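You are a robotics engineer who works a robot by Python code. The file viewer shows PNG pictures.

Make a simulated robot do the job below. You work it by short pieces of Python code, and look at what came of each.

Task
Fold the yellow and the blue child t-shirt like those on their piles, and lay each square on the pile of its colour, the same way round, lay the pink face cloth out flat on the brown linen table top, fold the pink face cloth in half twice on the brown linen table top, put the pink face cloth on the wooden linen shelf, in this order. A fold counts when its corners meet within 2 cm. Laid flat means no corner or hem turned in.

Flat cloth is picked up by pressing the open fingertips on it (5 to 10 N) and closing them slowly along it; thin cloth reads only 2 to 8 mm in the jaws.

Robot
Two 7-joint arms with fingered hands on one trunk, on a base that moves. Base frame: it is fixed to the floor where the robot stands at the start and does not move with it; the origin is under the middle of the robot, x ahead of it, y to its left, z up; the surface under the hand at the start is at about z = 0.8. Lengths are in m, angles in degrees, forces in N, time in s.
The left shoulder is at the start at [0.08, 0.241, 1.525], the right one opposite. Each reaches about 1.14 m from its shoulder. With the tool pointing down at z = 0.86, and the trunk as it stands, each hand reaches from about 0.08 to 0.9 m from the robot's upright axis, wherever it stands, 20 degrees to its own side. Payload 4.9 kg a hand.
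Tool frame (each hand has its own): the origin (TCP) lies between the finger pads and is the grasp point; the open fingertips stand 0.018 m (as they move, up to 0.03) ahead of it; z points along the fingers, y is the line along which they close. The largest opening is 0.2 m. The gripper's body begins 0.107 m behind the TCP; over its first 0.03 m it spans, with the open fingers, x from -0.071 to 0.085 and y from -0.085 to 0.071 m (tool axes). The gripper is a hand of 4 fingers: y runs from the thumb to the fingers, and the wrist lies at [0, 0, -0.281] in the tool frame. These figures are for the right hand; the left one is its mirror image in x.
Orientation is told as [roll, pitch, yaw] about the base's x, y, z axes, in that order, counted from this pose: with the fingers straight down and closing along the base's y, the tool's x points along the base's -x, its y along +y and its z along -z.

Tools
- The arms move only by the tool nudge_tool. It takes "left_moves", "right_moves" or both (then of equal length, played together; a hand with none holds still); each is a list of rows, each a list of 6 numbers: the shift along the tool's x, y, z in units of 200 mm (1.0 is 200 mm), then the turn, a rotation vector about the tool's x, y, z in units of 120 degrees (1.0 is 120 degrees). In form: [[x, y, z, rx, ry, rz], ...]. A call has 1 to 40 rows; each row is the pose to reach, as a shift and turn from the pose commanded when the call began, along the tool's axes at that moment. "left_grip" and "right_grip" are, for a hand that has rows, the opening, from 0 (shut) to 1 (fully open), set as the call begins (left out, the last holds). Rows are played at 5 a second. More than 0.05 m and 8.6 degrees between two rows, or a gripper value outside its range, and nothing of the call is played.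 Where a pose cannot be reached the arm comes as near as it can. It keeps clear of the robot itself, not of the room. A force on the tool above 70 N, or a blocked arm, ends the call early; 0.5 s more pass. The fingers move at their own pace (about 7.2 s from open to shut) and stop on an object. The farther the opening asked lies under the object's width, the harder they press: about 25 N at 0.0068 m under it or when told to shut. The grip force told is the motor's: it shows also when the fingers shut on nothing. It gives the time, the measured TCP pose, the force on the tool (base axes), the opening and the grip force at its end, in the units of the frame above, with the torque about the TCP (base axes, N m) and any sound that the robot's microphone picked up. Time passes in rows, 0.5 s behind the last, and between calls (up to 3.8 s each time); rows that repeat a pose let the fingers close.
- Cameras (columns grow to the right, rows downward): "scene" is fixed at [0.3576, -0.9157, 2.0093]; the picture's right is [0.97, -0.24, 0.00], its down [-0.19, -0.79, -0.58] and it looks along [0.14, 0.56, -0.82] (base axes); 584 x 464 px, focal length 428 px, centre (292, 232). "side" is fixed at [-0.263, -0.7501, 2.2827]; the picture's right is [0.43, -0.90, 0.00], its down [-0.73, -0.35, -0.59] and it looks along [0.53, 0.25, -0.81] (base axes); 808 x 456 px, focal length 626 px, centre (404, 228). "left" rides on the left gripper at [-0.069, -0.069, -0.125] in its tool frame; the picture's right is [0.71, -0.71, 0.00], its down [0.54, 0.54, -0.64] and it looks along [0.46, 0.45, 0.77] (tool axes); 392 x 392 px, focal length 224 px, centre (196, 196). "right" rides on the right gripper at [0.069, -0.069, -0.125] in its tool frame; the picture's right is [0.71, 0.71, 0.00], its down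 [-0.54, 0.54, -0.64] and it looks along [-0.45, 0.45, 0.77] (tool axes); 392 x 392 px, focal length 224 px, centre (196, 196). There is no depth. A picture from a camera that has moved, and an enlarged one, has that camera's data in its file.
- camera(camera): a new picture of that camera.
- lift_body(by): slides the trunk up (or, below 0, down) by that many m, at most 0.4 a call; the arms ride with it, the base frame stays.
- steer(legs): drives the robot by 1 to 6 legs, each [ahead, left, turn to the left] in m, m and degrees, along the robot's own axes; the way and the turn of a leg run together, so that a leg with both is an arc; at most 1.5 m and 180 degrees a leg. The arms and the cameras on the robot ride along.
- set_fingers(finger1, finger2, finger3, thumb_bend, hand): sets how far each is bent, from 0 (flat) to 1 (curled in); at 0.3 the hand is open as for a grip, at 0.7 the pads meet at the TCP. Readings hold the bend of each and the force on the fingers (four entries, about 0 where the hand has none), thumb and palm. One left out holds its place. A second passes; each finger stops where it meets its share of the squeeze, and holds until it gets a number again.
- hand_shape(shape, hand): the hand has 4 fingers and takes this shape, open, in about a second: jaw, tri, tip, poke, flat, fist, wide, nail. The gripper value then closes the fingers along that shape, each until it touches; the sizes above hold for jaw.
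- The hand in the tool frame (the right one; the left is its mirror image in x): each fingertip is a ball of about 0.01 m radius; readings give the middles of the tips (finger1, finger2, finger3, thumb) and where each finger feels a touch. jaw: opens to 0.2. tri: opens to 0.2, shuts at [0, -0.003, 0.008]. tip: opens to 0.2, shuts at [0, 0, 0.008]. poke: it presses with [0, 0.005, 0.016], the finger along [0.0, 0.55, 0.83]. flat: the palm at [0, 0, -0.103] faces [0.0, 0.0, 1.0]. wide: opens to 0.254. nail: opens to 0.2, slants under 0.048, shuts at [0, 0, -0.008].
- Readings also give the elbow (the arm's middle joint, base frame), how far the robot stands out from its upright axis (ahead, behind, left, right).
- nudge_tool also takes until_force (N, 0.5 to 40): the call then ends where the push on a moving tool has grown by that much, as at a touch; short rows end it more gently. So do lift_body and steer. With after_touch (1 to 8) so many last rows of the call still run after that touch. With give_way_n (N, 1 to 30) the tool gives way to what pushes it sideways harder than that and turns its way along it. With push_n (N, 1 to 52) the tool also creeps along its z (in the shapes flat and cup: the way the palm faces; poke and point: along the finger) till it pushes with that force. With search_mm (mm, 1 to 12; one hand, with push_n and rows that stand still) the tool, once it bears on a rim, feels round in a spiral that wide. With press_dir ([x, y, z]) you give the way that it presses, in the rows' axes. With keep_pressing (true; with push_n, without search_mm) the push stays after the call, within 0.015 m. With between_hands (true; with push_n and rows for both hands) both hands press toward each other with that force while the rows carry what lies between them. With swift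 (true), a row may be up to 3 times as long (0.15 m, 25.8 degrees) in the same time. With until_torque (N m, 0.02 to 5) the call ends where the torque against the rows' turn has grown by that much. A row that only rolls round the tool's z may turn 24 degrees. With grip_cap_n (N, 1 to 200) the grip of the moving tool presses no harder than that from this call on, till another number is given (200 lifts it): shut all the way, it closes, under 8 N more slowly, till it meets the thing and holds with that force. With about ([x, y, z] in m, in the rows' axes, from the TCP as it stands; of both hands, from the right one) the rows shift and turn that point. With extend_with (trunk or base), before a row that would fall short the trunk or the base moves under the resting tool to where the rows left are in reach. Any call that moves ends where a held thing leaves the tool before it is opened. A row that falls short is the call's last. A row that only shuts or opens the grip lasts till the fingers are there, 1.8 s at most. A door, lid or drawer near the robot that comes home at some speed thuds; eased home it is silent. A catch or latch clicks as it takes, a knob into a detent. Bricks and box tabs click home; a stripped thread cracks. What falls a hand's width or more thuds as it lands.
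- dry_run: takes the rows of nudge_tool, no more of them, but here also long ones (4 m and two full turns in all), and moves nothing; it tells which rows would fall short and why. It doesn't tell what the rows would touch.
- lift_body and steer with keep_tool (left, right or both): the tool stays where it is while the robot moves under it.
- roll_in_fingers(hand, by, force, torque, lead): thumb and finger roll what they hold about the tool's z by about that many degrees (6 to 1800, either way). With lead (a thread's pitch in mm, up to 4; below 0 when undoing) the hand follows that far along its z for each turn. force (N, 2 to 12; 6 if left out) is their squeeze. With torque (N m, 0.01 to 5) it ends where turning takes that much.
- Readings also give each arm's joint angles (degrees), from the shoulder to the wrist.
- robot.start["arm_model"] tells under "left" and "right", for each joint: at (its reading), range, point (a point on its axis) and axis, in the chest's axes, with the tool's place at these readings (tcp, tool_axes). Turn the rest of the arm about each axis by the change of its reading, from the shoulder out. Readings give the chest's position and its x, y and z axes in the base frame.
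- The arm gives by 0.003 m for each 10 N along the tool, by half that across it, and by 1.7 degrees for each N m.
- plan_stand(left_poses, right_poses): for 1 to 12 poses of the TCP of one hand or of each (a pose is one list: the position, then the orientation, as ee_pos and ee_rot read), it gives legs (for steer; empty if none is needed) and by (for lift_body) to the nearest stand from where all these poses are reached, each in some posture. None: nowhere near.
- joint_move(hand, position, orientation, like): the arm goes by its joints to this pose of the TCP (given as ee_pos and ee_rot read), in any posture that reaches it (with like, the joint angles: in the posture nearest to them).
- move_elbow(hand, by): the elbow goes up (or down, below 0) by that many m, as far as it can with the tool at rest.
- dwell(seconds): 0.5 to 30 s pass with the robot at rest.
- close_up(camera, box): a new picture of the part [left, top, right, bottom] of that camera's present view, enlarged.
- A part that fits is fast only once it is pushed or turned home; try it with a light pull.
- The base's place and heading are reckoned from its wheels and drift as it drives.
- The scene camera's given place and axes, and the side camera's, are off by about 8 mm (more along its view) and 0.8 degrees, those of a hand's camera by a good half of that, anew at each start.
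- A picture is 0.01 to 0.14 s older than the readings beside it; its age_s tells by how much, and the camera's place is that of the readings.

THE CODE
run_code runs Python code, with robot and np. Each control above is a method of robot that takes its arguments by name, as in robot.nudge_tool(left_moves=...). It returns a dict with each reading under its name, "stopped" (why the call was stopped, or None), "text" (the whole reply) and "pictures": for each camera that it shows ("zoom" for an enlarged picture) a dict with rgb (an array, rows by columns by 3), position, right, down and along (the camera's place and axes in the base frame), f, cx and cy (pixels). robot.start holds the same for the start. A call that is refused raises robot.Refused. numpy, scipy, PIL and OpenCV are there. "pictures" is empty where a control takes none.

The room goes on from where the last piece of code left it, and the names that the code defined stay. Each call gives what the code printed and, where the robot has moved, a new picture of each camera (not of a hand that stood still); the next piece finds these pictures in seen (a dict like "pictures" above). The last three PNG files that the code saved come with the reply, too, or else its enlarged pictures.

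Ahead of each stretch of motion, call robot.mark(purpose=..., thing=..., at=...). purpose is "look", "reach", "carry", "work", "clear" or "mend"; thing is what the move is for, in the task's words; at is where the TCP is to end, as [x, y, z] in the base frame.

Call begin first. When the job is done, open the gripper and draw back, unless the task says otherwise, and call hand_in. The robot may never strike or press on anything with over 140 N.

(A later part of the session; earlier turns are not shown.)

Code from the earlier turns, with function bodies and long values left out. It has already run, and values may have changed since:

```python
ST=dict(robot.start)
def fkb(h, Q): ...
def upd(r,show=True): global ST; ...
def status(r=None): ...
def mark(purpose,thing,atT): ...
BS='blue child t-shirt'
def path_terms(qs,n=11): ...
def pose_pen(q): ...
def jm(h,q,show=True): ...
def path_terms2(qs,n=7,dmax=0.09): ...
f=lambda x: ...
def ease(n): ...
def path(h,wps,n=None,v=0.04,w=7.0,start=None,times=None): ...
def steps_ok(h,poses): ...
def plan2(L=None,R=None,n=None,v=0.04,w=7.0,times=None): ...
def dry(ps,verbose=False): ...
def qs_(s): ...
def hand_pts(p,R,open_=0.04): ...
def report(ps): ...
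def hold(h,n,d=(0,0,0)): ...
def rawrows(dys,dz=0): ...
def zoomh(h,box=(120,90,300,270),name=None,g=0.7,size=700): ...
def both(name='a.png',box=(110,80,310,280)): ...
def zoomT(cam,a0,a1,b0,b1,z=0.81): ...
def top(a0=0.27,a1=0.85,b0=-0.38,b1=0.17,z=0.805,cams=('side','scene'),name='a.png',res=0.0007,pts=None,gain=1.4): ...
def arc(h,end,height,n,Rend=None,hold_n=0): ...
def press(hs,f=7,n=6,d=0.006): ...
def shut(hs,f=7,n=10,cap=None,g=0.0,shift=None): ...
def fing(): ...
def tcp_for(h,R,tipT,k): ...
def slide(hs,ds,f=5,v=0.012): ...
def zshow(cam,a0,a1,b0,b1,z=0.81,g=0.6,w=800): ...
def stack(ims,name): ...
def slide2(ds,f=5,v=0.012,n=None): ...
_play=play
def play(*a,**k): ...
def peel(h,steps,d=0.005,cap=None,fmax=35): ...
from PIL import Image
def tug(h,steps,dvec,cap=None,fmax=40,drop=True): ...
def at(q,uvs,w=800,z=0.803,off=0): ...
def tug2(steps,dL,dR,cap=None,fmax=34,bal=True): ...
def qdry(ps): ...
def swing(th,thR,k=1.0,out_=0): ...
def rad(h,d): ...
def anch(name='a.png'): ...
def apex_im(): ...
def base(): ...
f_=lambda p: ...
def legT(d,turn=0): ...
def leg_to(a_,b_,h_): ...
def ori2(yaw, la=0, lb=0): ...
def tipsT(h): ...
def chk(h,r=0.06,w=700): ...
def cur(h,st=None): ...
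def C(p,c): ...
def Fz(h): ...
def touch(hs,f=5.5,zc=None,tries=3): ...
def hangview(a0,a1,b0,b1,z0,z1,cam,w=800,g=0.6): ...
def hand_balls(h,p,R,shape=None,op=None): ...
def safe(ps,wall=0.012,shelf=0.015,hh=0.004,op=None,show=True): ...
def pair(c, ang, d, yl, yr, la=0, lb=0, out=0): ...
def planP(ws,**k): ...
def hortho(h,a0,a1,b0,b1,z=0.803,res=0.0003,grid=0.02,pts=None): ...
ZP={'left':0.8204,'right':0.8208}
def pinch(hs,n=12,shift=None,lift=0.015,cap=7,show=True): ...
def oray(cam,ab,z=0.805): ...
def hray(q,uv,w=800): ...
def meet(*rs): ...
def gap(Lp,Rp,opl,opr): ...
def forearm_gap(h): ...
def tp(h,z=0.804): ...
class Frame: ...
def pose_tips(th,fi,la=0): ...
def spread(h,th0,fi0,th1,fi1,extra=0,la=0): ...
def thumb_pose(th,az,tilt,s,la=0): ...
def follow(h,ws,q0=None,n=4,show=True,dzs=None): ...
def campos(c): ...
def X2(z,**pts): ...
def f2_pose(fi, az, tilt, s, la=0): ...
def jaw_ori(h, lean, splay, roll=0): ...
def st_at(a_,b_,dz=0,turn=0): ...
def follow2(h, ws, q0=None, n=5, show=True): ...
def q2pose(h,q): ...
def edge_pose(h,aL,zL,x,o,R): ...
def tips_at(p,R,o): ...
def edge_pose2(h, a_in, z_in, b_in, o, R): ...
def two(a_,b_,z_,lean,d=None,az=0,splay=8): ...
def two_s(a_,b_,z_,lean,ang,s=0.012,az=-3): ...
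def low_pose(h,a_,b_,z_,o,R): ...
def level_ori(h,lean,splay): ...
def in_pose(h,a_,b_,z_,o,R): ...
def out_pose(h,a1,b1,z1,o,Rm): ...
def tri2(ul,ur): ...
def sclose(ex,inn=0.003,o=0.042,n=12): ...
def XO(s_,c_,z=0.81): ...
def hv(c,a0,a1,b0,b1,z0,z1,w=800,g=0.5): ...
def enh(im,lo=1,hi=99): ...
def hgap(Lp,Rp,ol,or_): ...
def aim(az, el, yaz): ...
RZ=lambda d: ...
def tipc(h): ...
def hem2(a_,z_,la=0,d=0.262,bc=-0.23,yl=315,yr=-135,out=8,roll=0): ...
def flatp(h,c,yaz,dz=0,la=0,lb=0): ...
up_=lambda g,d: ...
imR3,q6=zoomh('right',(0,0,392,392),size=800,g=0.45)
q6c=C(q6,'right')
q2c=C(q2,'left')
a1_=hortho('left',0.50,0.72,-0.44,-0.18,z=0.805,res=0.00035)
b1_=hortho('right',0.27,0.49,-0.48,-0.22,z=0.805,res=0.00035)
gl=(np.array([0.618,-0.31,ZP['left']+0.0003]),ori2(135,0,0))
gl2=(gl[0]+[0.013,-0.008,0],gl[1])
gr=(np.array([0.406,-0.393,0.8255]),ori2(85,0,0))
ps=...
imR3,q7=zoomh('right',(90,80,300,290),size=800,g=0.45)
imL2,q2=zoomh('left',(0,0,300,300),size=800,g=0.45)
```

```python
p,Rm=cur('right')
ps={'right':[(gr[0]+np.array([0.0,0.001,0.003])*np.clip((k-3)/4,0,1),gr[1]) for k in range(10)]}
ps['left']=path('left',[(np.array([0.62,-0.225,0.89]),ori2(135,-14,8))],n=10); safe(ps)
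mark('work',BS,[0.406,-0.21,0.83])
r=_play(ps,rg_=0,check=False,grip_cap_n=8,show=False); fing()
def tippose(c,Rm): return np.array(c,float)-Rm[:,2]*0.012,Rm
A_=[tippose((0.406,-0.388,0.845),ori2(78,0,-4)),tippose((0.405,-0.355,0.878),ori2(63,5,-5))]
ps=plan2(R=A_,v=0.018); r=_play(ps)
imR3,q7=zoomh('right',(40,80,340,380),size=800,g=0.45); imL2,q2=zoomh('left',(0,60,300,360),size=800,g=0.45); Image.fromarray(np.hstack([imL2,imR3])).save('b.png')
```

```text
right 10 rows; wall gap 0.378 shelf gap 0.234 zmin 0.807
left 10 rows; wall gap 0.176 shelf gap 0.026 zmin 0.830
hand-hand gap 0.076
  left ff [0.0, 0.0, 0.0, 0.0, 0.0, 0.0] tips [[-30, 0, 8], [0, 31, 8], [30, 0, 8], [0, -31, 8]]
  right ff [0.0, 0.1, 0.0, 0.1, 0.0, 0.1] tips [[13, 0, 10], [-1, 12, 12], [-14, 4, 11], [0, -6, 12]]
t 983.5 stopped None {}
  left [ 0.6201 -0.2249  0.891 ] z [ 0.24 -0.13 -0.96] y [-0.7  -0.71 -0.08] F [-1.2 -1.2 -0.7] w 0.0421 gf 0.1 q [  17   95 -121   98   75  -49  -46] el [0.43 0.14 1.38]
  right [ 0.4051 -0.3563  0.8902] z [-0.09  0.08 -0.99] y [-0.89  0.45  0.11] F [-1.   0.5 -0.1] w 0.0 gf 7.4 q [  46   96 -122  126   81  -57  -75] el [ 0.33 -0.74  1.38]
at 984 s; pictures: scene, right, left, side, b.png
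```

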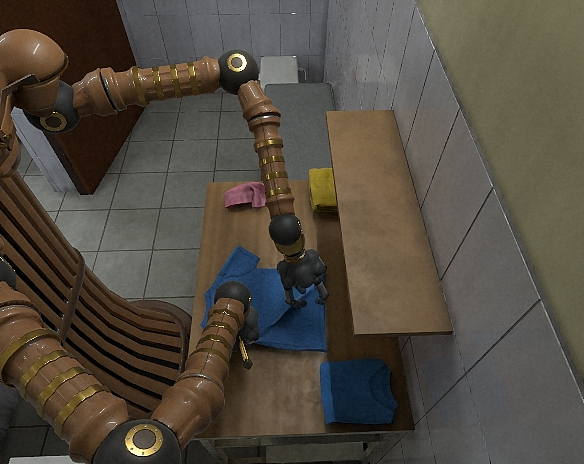

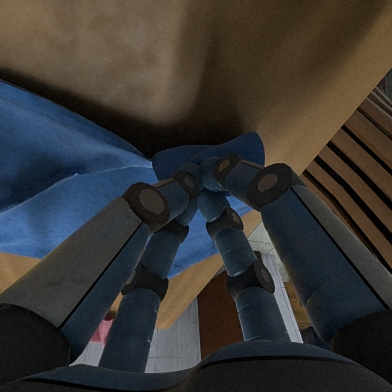

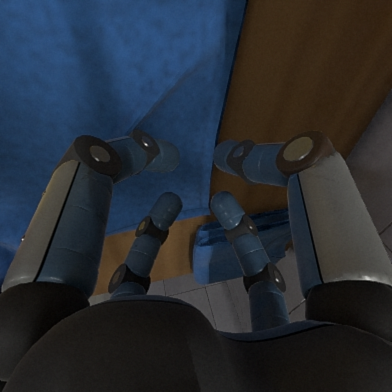

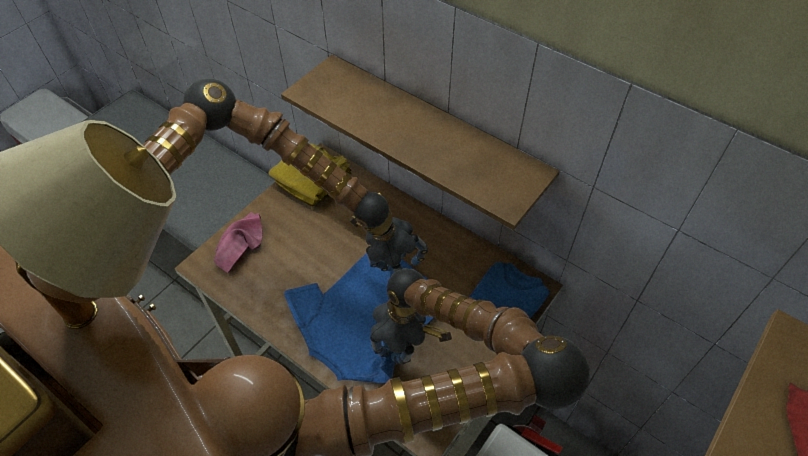

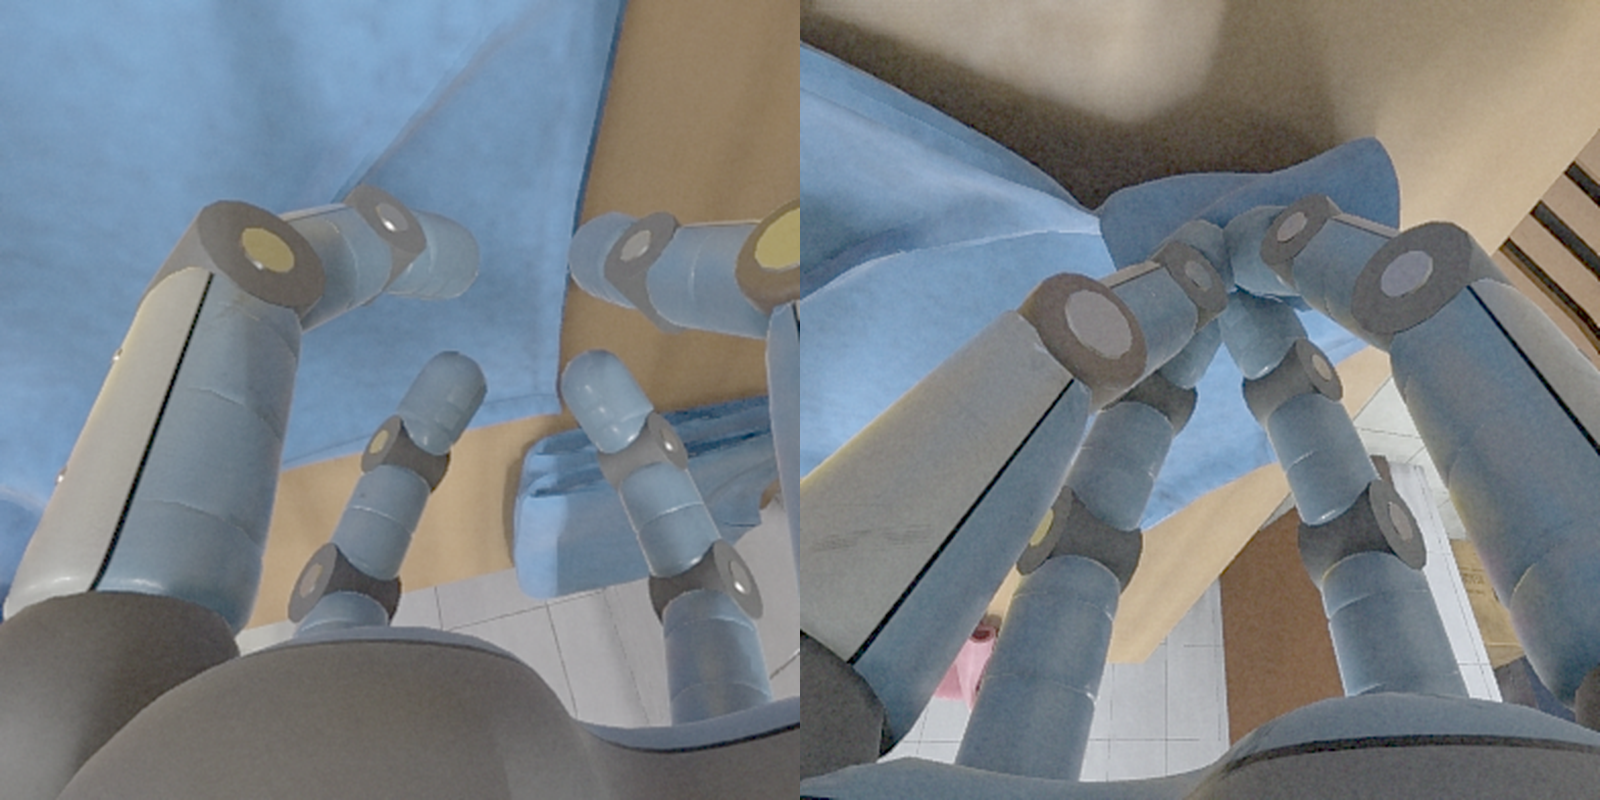

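```python
A_=[tippose((0.405,-0.305,0.903),ori2(45,6,0)),tippose((0.406,-0.255,0.892),ori2(26,4,8)),tippose((0.407,-0.222,0.862),ori2(12,0,15)),tippose((0.407,-0.212,0.84),ori2(7,0,18))]
ps=plan2(R=A_,v=0.018); safe(ps); r=_play(ps)
top(0.25,0.72,-0.45,0.05,z=0.808,name='a.png',res=0.0007,gain=1.8)
imR3,q7=zoomh('right',(0,0,392,392),size=800,g=0.45); imL2,q2=zoomh('left',(0,60,300,360),size=800,g=0.45); Image.fromarray(np.hstack([imL2,imR3])).save('b.png')
```

```text
right 13 rows; wall gap 0.378 shelf gap 0.197 zmin 0.831
hand-hand gap 0.029
t 987.5 stopped None {}
  left [ 0.6202 -0.2238  0.8911] z [ 0.24 -0.13 -0.96] y [-0.7  -0.71 -0.08] F [-1.4 -0.2 -0.4] w 0.0421 gf 0.0 q [  17   96 -121   98   75  -49  -46] el [0.43 0.14 1.38]
  right [ 0.4079 -0.2074  0.8506] z [ 0.   -0.3  -0.95] y [-0.12  0.95 -0.3 ] F [-0.4  0.2  1.2] w 0.0 gf 7.9 q [  10   90 -122  111   81  -77    5] el [ 0.44 -0.49  1.34]
at 988 s; pictures: scene, right, side, a.png, b.png
```

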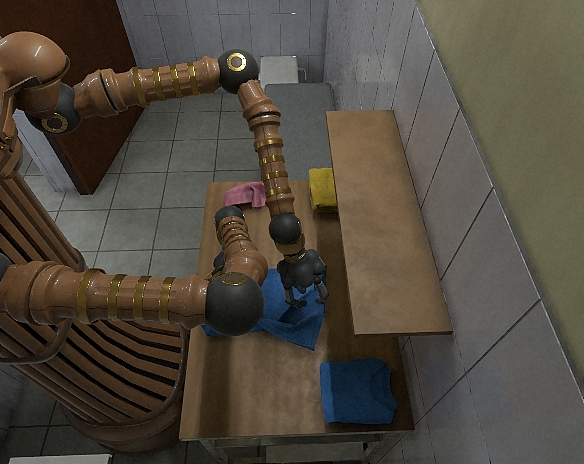

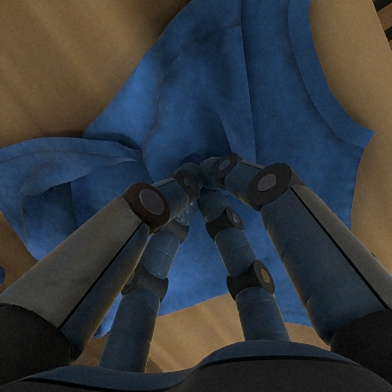

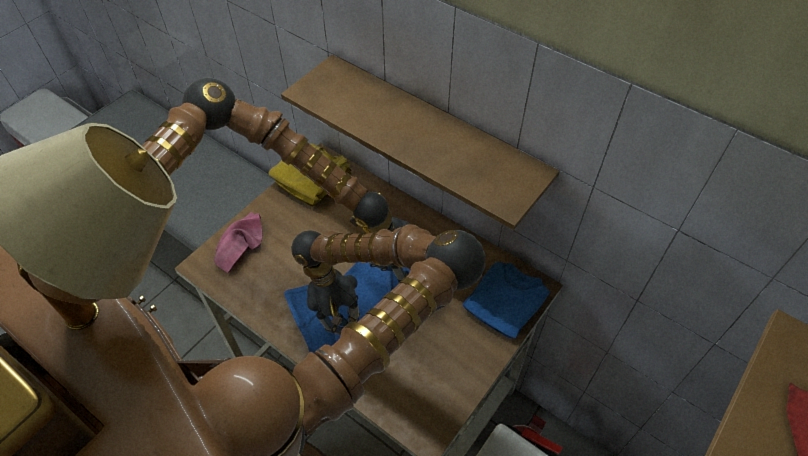

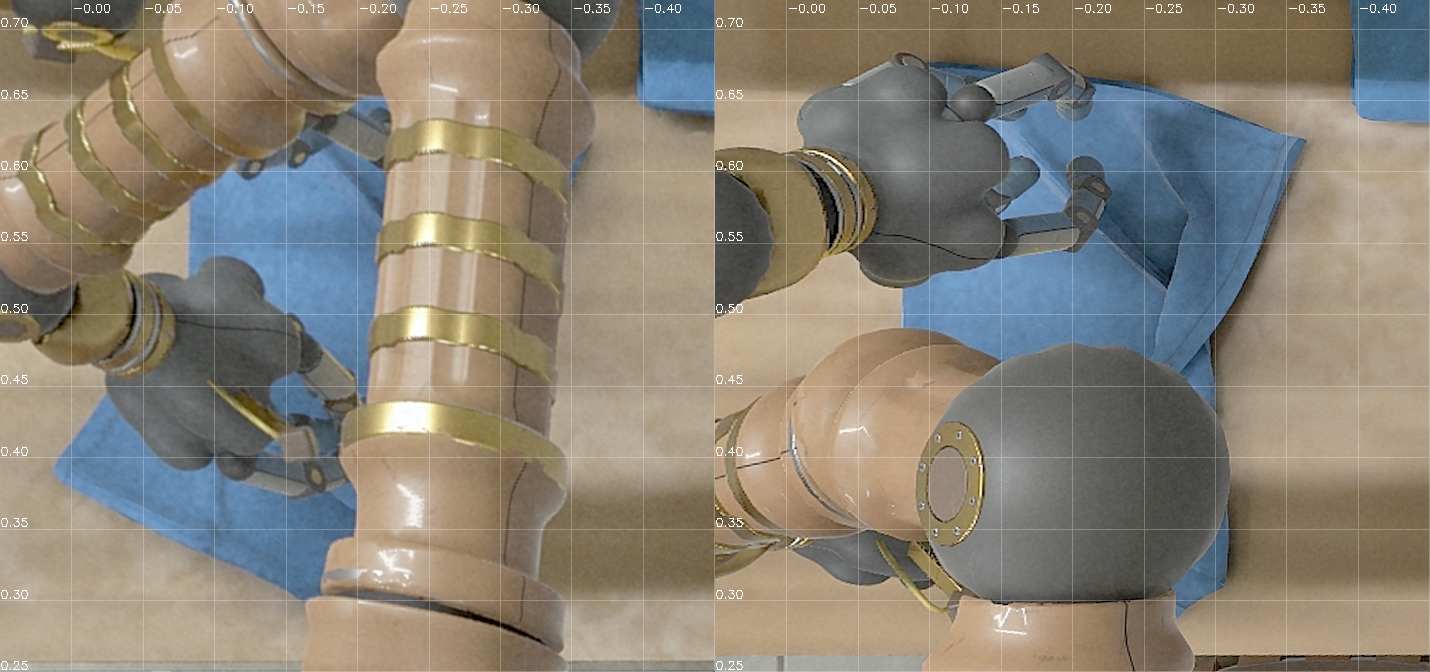

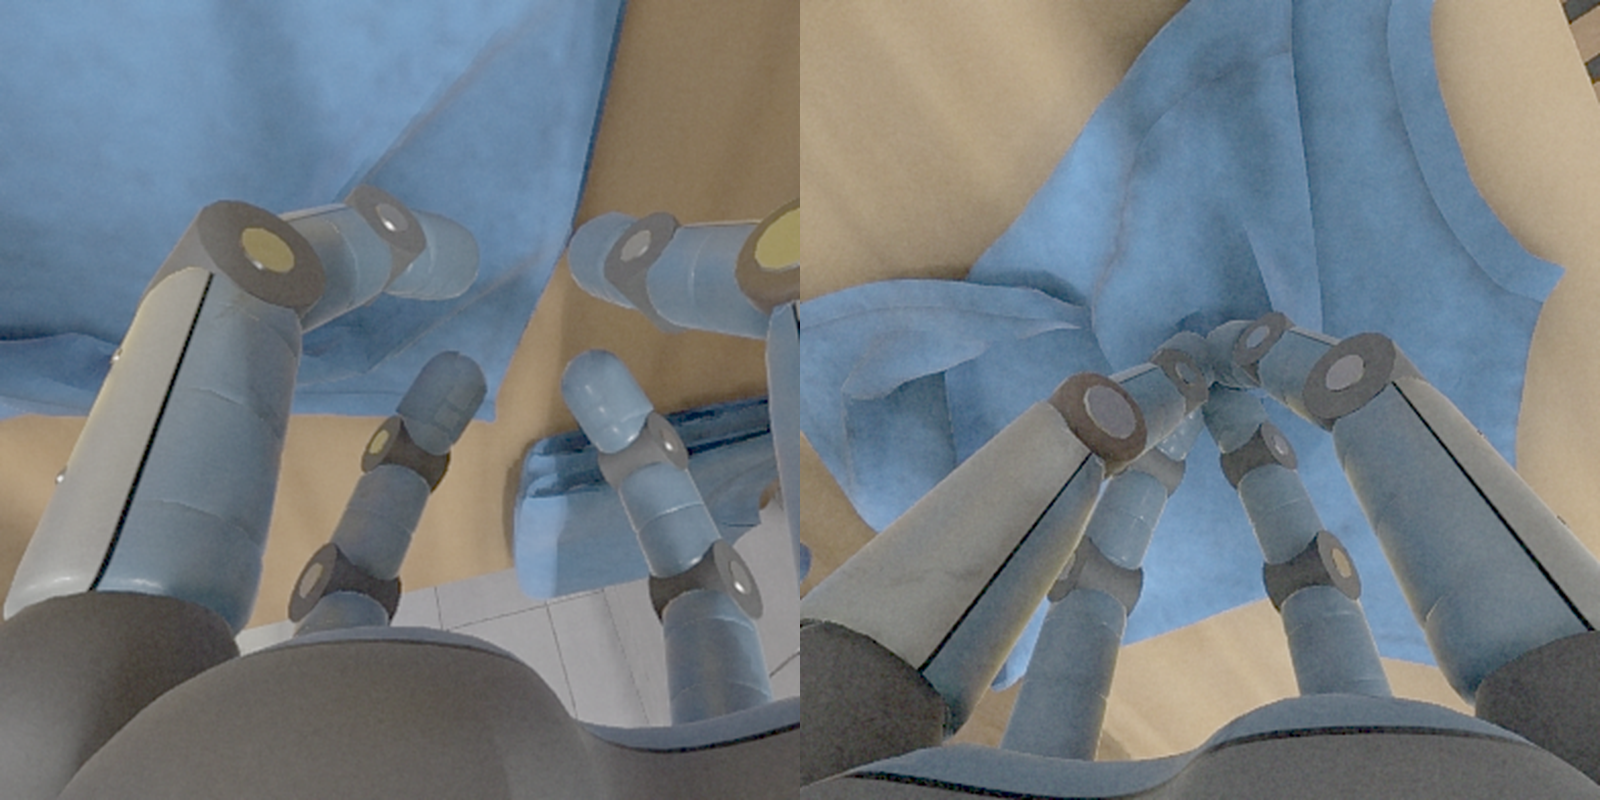

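```python
im,qs=zshow('scene',0.44,0.68,-0.39,-0.22,z=0.81,g=0.5,w=900); Image.fromarray(im).save('a.png')
imL2,q2=zoomh('left',(0,150,220,260),size=1100,g=0.45); Image.fromarray(imL2).save('b.png')
imR3,q7=zoomh('right',(0,110,170,280),size=700,g=0.45); Image.fromarray(imR3).save('c.png')
```

```text
at 988 s; pictures: a.png, b.png, c.png
```

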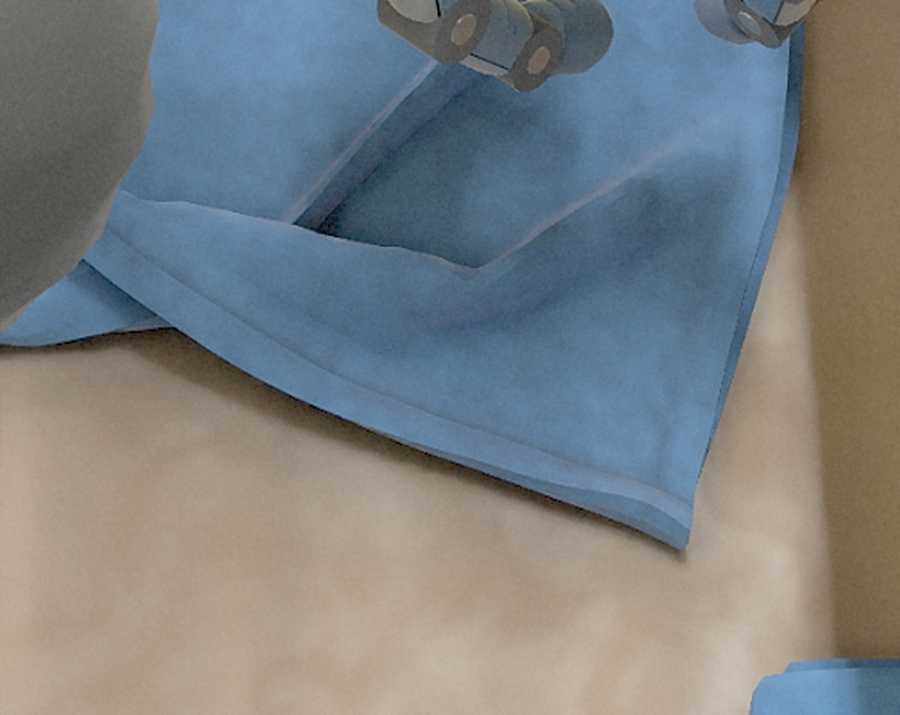

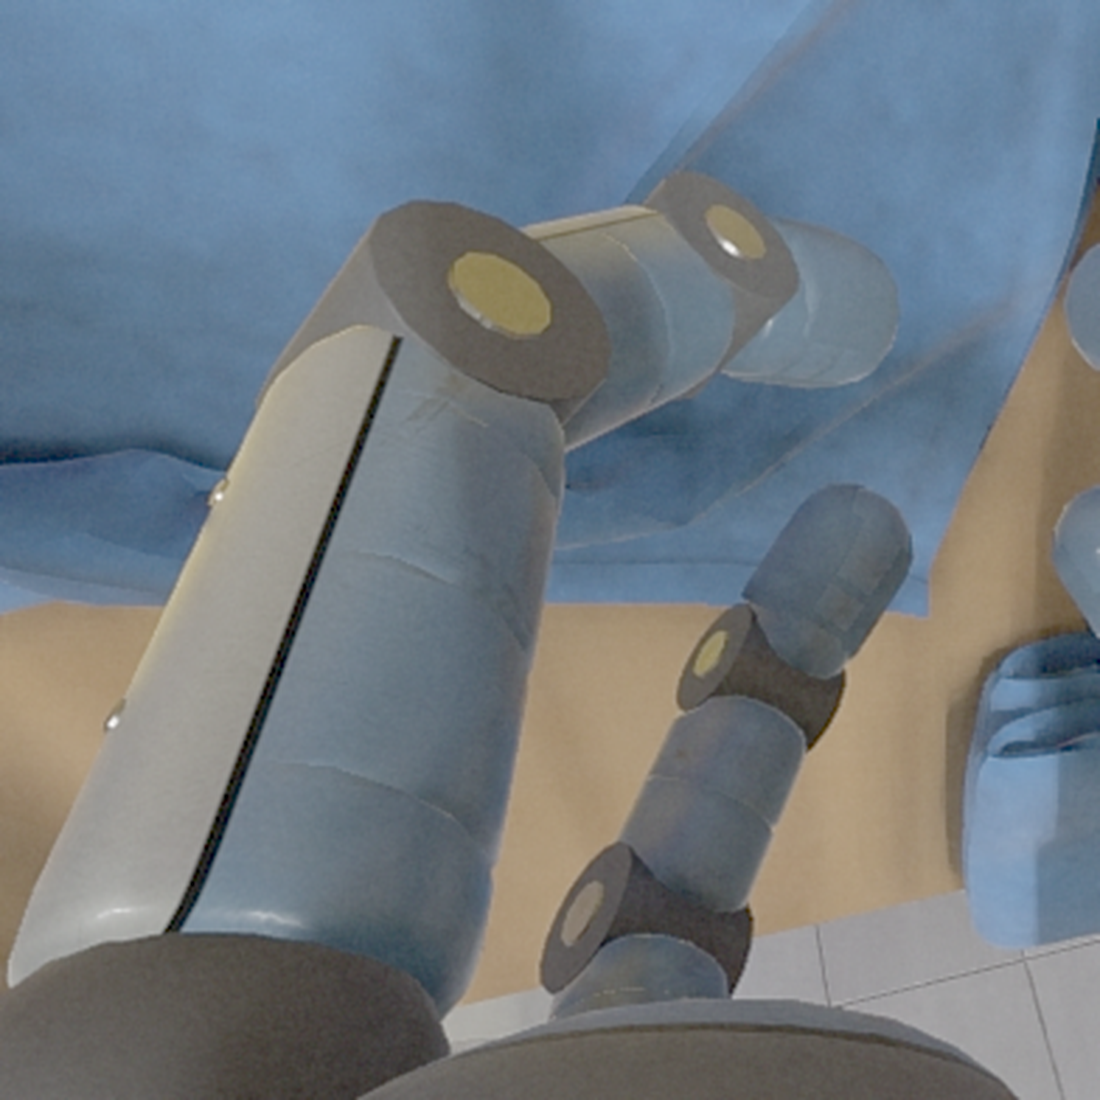

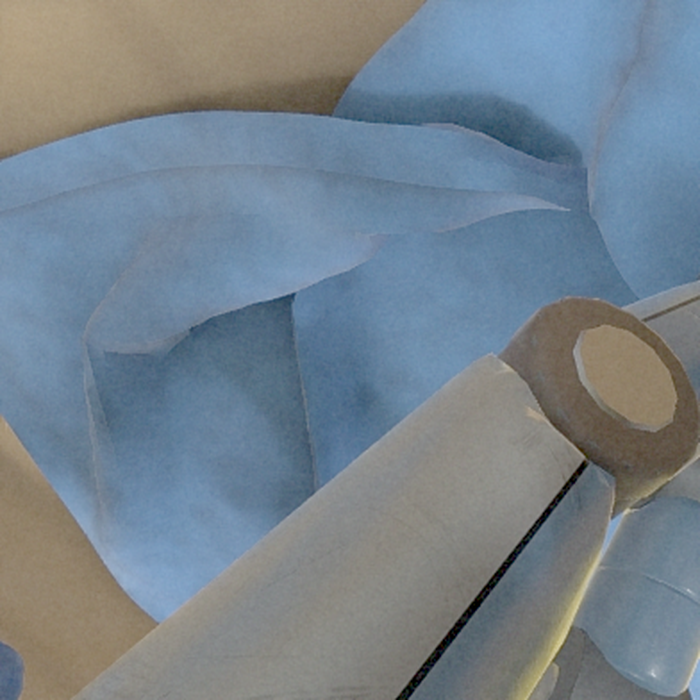

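```python
q2c=C(q2,'left'); print('corner',meet(hray(qs,(686,546),900),hray(q2c,(928,615),1100)))
print(at(qs,[(686,548),(600,516),(500,480),(400,442),(300,399),(700,470),(760,280)],900,0.806).round(3).tolist())
Rrel=ori2(7,0,16)
ps=plan2(R=[tippose((0.407,-0.211,0.827),Rrel)],L=[(np.array([0.61,-0.19,0.895]),ori2(137,-12,8))],n=3); r=_play(ps,show=False)
mark('reach',BS,[0.60,-0.34,0.83])
Rw=[tippose((0.407,-0.190,0.8265),Rrel),tippose((0.407,-0.172,0.829),ori2(7,0,10)),tippose((0.42,-0.185,0.87),ori2(9,-3,5)),(np.array([0.52,-0.29,0.89]),ori2(16,-14,0)),(np.array([0.585,-0.335,0.875]),RZ(-25)@jaw_ori('right',22,0,0))]
Lw=[(np.array([0.60,-0.12,0.90]),ori2(140,-8,8)),(np.array([0.58,-0.05,0.90]),ori2(145,-5,8)),(np.array([0.53,0.01,0.90]),ori2(150,-2,8)),(np.array([0.46,0.02,0.90]),ori2(160,0,8)),(np.array([0.425,-0.01,0.885]),ori2(168,0,8))]
ps=plan2(L=Lw,R=Rw,times=np.array([4,7,10,15,19.]),n=19); safe(ps,op=0.042)
r=_play(ps,rg_=0.21,lg=0.3)
top(0.25,0.72,-0.45,0.05,z=0.808,name='a.png',res=0.0007,gain=1.8)
imR3,q7=zoomh('right',(0,0,392,392),size=800,g=0.45); imL2,q2=zoomh('left',(0,0,392,392),size=800,g=0.45); Image.fromarray(np.hstack([imL2,imR3])).save('b.png')
```

```text
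corner (array([ 0.624 , -0.3637,  0.8101]), [0.0017, 0.0017])
[[0.622, -0.363, 0.806], [0.6, -0.353, 0.806], [0.573, -0.342, 0.806], [0.546, -0.33, 0.806], [0.519, -0.317, 0.806], [0.628, -0.341, 0.806], [0.648, -0.286, 0.806]]
left 19 rows; wall gap 0.205 shelf gap 0.070 zmin 0.863
right 19 rows; wall gap 0.222 shelf gap 0.147 zmin 0.812
hand-hand gap 0.036
t 993.4 stopped None {}
  left [ 0.424  -0.0111  0.8854] z [ 0.   -0.14 -0.99] y [-0.2  -0.97  0.14] F [-1.7 -0.1 -1.4] w 0.06 gf 0.0 q [  47   99 -126  127   75  -48  -20] el [0.32 0.34 1.4 ]
  right [ 0.5847 -0.3348  0.8754] z [ 0.33 -0.16 -0.93] y [-0.3   0.92 -0.26] F [-2.3 -2.1  0.1] w 0.0439 gf 0.0 q [  28   98 -127  112   59  -62  -13] el [ 0.4  -0.62  1.39]
at 993 s; pictures: scene, right, left, side, a.png, b.png
```

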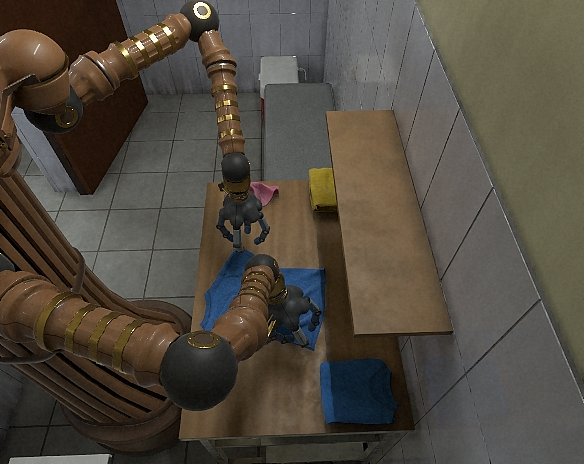

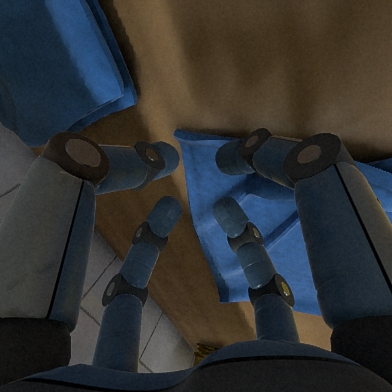

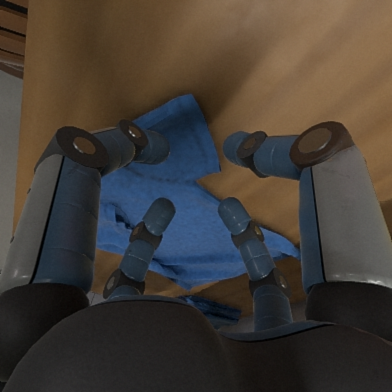

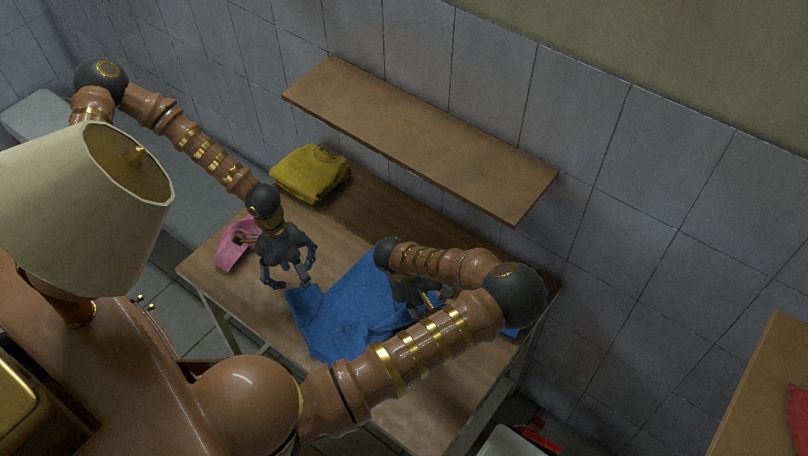

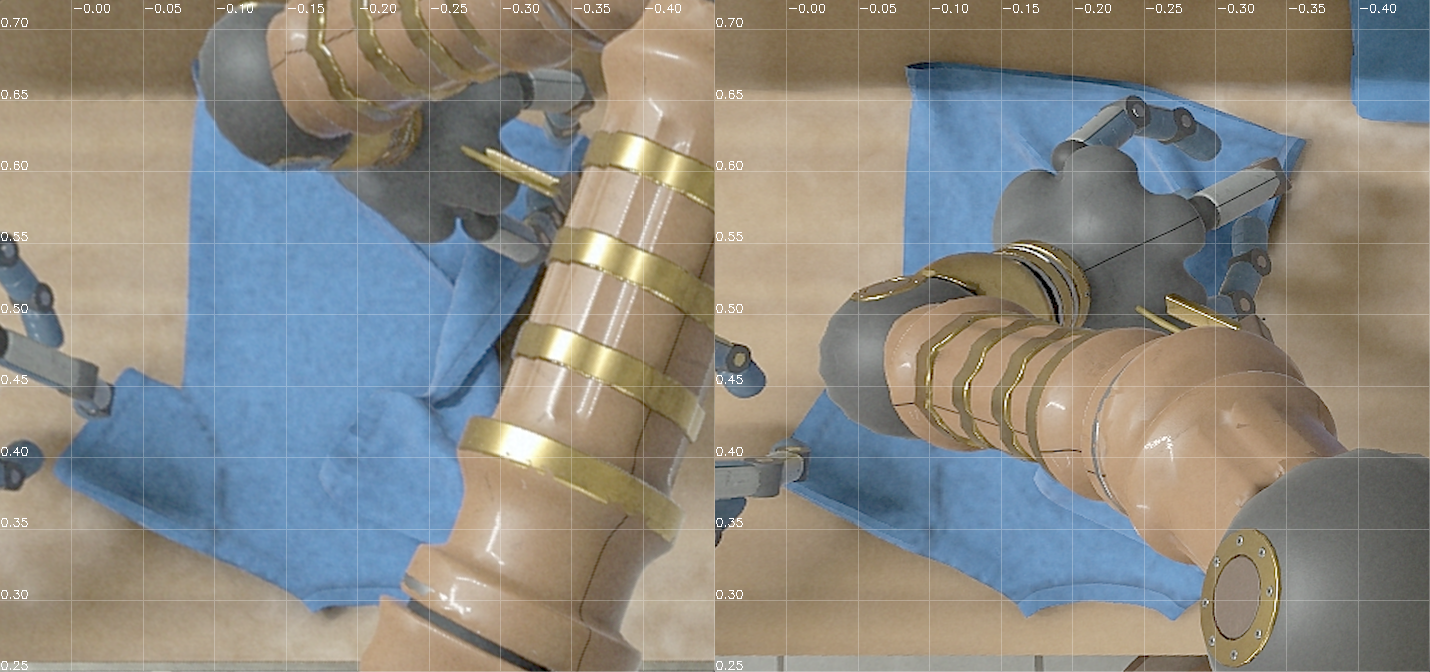

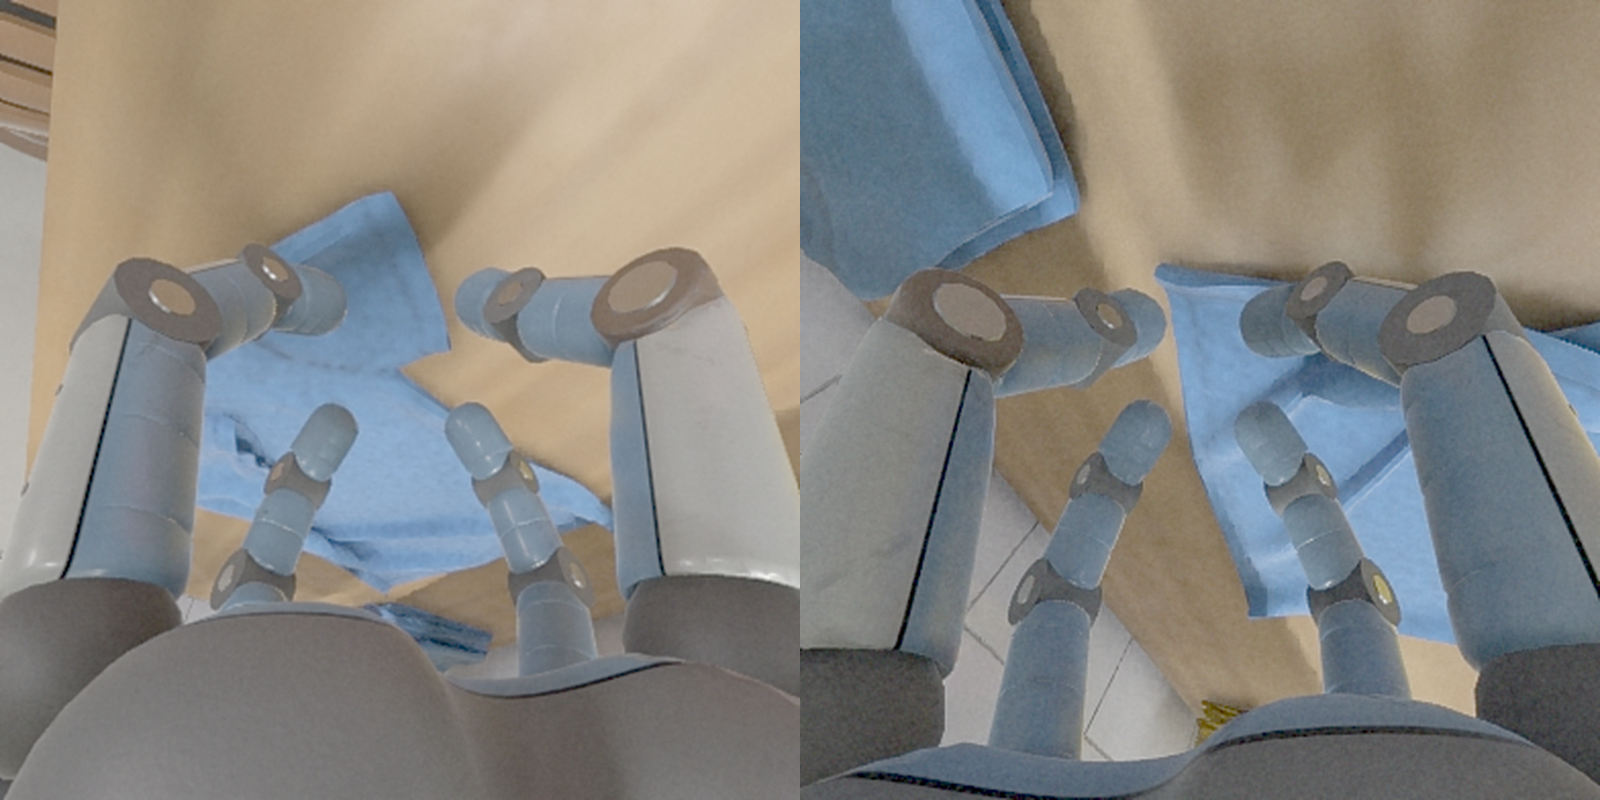

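```python
import time, inspect
print(cur('left'),cur('right'))
```

```text
(array([ 0.42400246, -0.01107121,  0.8854    ]), array([[ 0.97903669, -0.20364111,  0.00417728],
       [-0.20096737, -0.96911425, -0.14293242],
       [ 0.03315518,  0.13909659, -0.98972364]])) (array([ 0.58470837, -0.33479002,  0.8754    ]), array([[-0.89453803, -0.29629086,  0.33468407],
       [-0.36323423,  0.91820819, -0.15797027],
       [-0.26050451, -0.26287913, -0.92899514]]))
at 993 s; pictures: none, as the robot has not moved
```

```python
top(0.25,0.80,-0.50,0.10,z=0.806,name='a.png')
im=hortho('right',0.50,0.70,-0.42,-0.24,z=0.808)
Image.fromarray(im).save('b.png')
im,q=zoomh('right',(60,60,340,340),name='c.png')
print(tipsT('right'))
```

```text
[[ 0.55937964 -0.34718684  0.85912565]
 [ 0.57865634 -0.30694388  0.85965785]
 [ 0.61529159 -0.3247969   0.87621497]
 [ 0.59606106 -0.36428045  0.87600084]]
at 993 s; pictures: a.png, b.png, c.png
```

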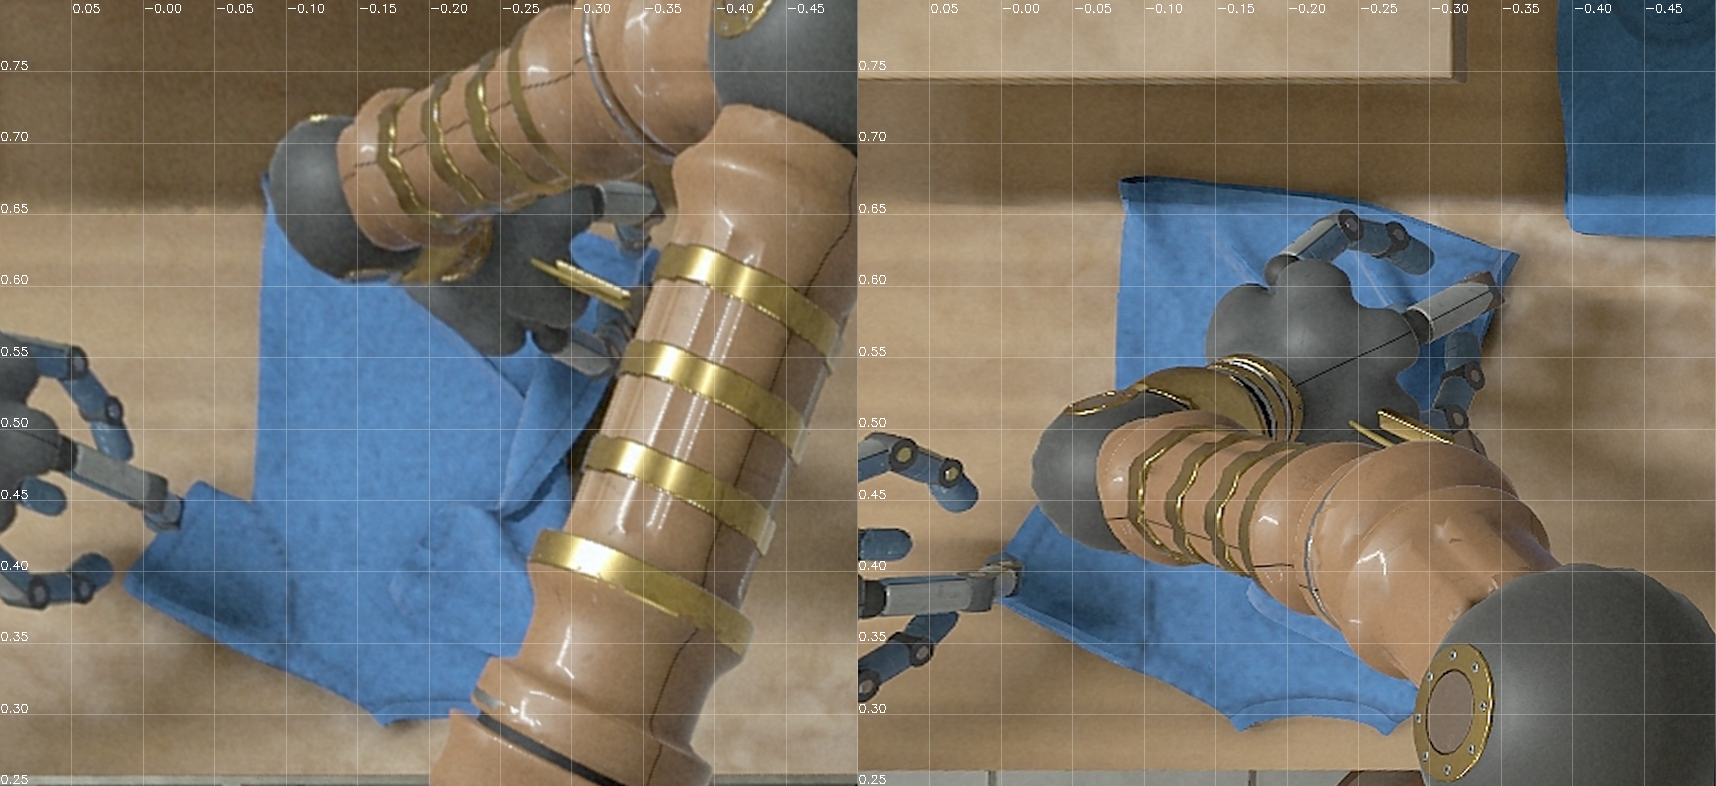

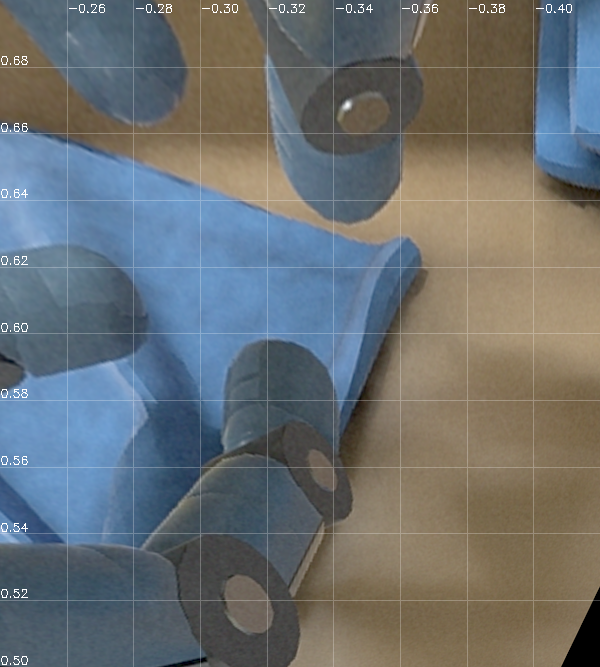

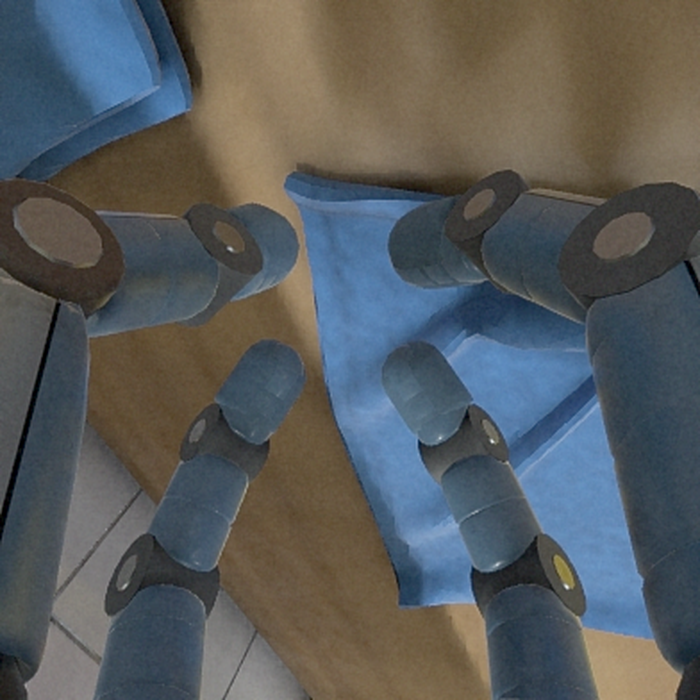

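```python
Rr=cur('right')[1]
Rg=RZ(-24)@jaw_ori('right',22,0,-2.0)
P=out_pose('right',0.5966,-0.3640,0.8112,0.044,Rg)
print(tips_at(*P,0.044).round(4))
Rg2=RZ(-24)@jaw_ori('right',22,0,2.0)
P2=out_pose('right',0.5966,-0.3640,0.8112,0.044,Rg2)
print(tips_at(*P2,0.044).round(4))
print(ST['right_opening'] if 'right_opening' in ST else [k for k in ST if 'open' in k])
follow2('right',[(P[0],P[1],(*base()[:2],0))])
```

```text
[[ 0.5966 -0.364   0.8112]
 [ 0.6163 -0.3233  0.8118]
 [ 0.654  -0.3418  0.8287]
 [ 0.6343 -0.3825  0.8281]]
[[ 0.5966 -0.364   0.8112]
 [ 0.6137 -0.3221  0.8106]
 [ 0.6526 -0.3377  0.8276]
 [ 0.6356 -0.3796  0.8281]]
[]
[ 0.62 -0.35  0.83] [  25.   92. -129.  100.   59.  -58.  -18.] el [ 0.41 -0.61  1.35] err 0.000 fa gap 0.129 lim 3 17
at 993 s; pictures: none, as the robot has not moved
```

```python
Rg=RZ(-24)@jaw_ori('right',22,0,-3.0)
P=out_pose('right',0.5966,-0.3645,0.8114,0.044,Rg)
mark('reach',BS,P[0])
ps=plan2(R=[up_(P,0.02),P],v=0.02)
safe(ps,op=0.044)
r=_play(ps)
print(tipsT('right').round(4))
im,q=zoomh('right',(100,80,300,280),name='c.png')
```

```text
right 5 rows; wall gap 0.183 shelf gap 0.119 zmin 0.801
hand-hand gap 0.187
t 994.8 stopped None {}
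  left [ 0.4242 -0.0112  0.8854] z [ 0.   -0.14 -0.99] y [-0.2  -0.97  0.14] F [-0.4  0.3 -1.7] w 0.06 gf 0.1 q [  47   99 -126  127   75  -48  -20] el [0.32 0.34 1.41]
  right [ 0.6234 -0.3534  0.8276] z [ 0.34 -0.16 -0.93] y [-0.26  0.93 -0.26] F [-2.1 -1.2  1.3] w 0.0439 gf 0.1 q [  29   92 -129  103   56  -59  -17] el [ 0.4  -0.63  1.35]
[[ 0.598  -0.3648  0.8108]
 [ 0.6187 -0.3254  0.8141]
 [ 0.6542 -0.3443  0.829 ]
 [ 0.6338 -0.3832  0.828 ]]
at 995 s; pictures: scene, right, side, c.png
```

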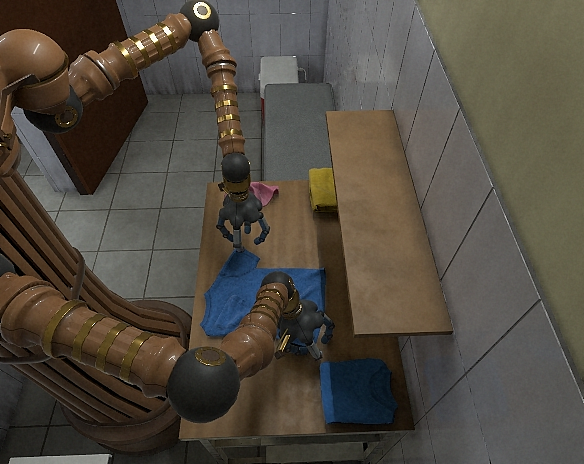

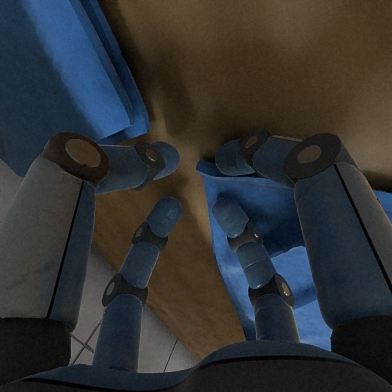

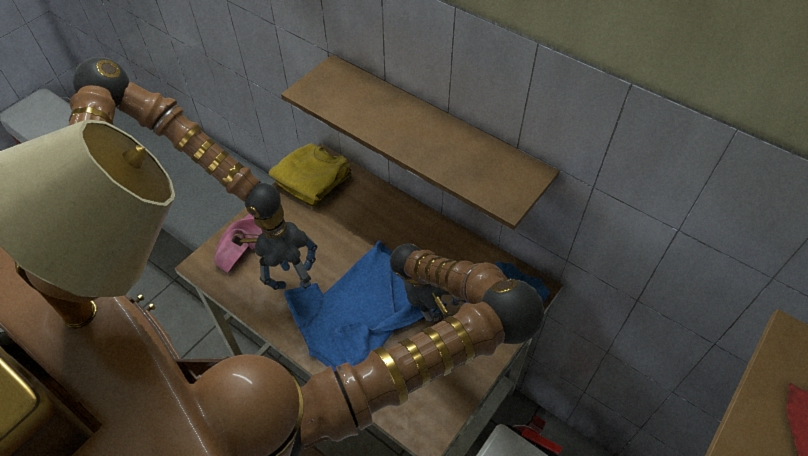

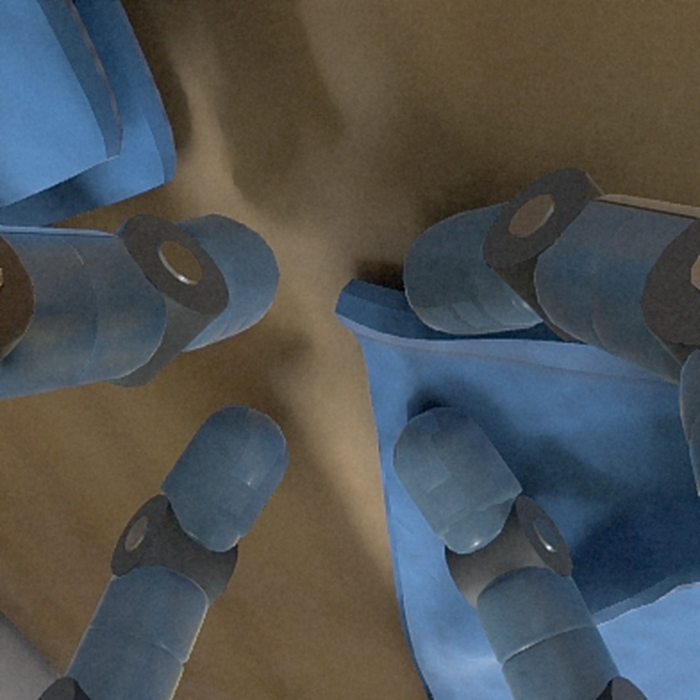

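```python
p,Rm=cur('right'); T0=tips_at(p,Rm,0.044); T1=tips_at(p,Rm,0.004); low=np.argsort(T0[:,2])[:2]
d=(T0[low].mean(0)-T1[low].mean(0)); print(d)
u_in=np.array([np.sin(np.radians(24)),np.cos(np.radians(24)),0])
d[:2]*=0.8; d=d+0.004*u_in; d[2]+=0.0025
ps={'right':[(p+d*min(1,(k+1)/7)+np.array([0,0,0.002])*max(0,min(1,(k-5)/3)),Rm) for k in range(12)]}
mark('work',BS,ps['right'][-1][0])
r=_play(ps,rg_=0,grip_cap_n=8)
print(tipsT('right').round(4)); fing('right') if True else None
im,q=zoomh('right',(100,80,300,280),name='c.png')
```

```text
[-0.01165642  0.00596758 -0.00534003]
t 997.7 stopped None {}
  left [ 0.4242 -0.0108  0.8855] z [ 0.   -0.14 -0.99] y [-0.2  -0.97  0.14] F [-0.4  0.3 -1.5] w 0.06 gf 0.0 q [  47   99 -126  127   75  -48  -20] el [0.32 0.34 1.41]
  right [ 0.6147 -0.3442  0.8277] z [ 0.35 -0.16 -0.93] y [-0.26  0.93 -0.25] F [-1.7 -0.5  2.8] w 0.0 gf 5.6 q [  28   91 -128  104   55  -60  -15] el [ 0.4  -0.63  1.35]
[[ 0.6104 -0.3491  0.8138]
 [ 0.6171 -0.3356  0.8128]
 [ 0.627  -0.3441  0.8203]
 [ 0.6216 -0.3566  0.8199]]
Traceback (most recent call last):
  File "code402", line 8, in <module>
    print(tipsT('right').round(4)); fing('right') if True else None
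                                    ~~~~^^^^^^^^^
TypeError: fing() takes 0 positional arguments but 1 was given
at 998 s; pictures: scene, right, side
```

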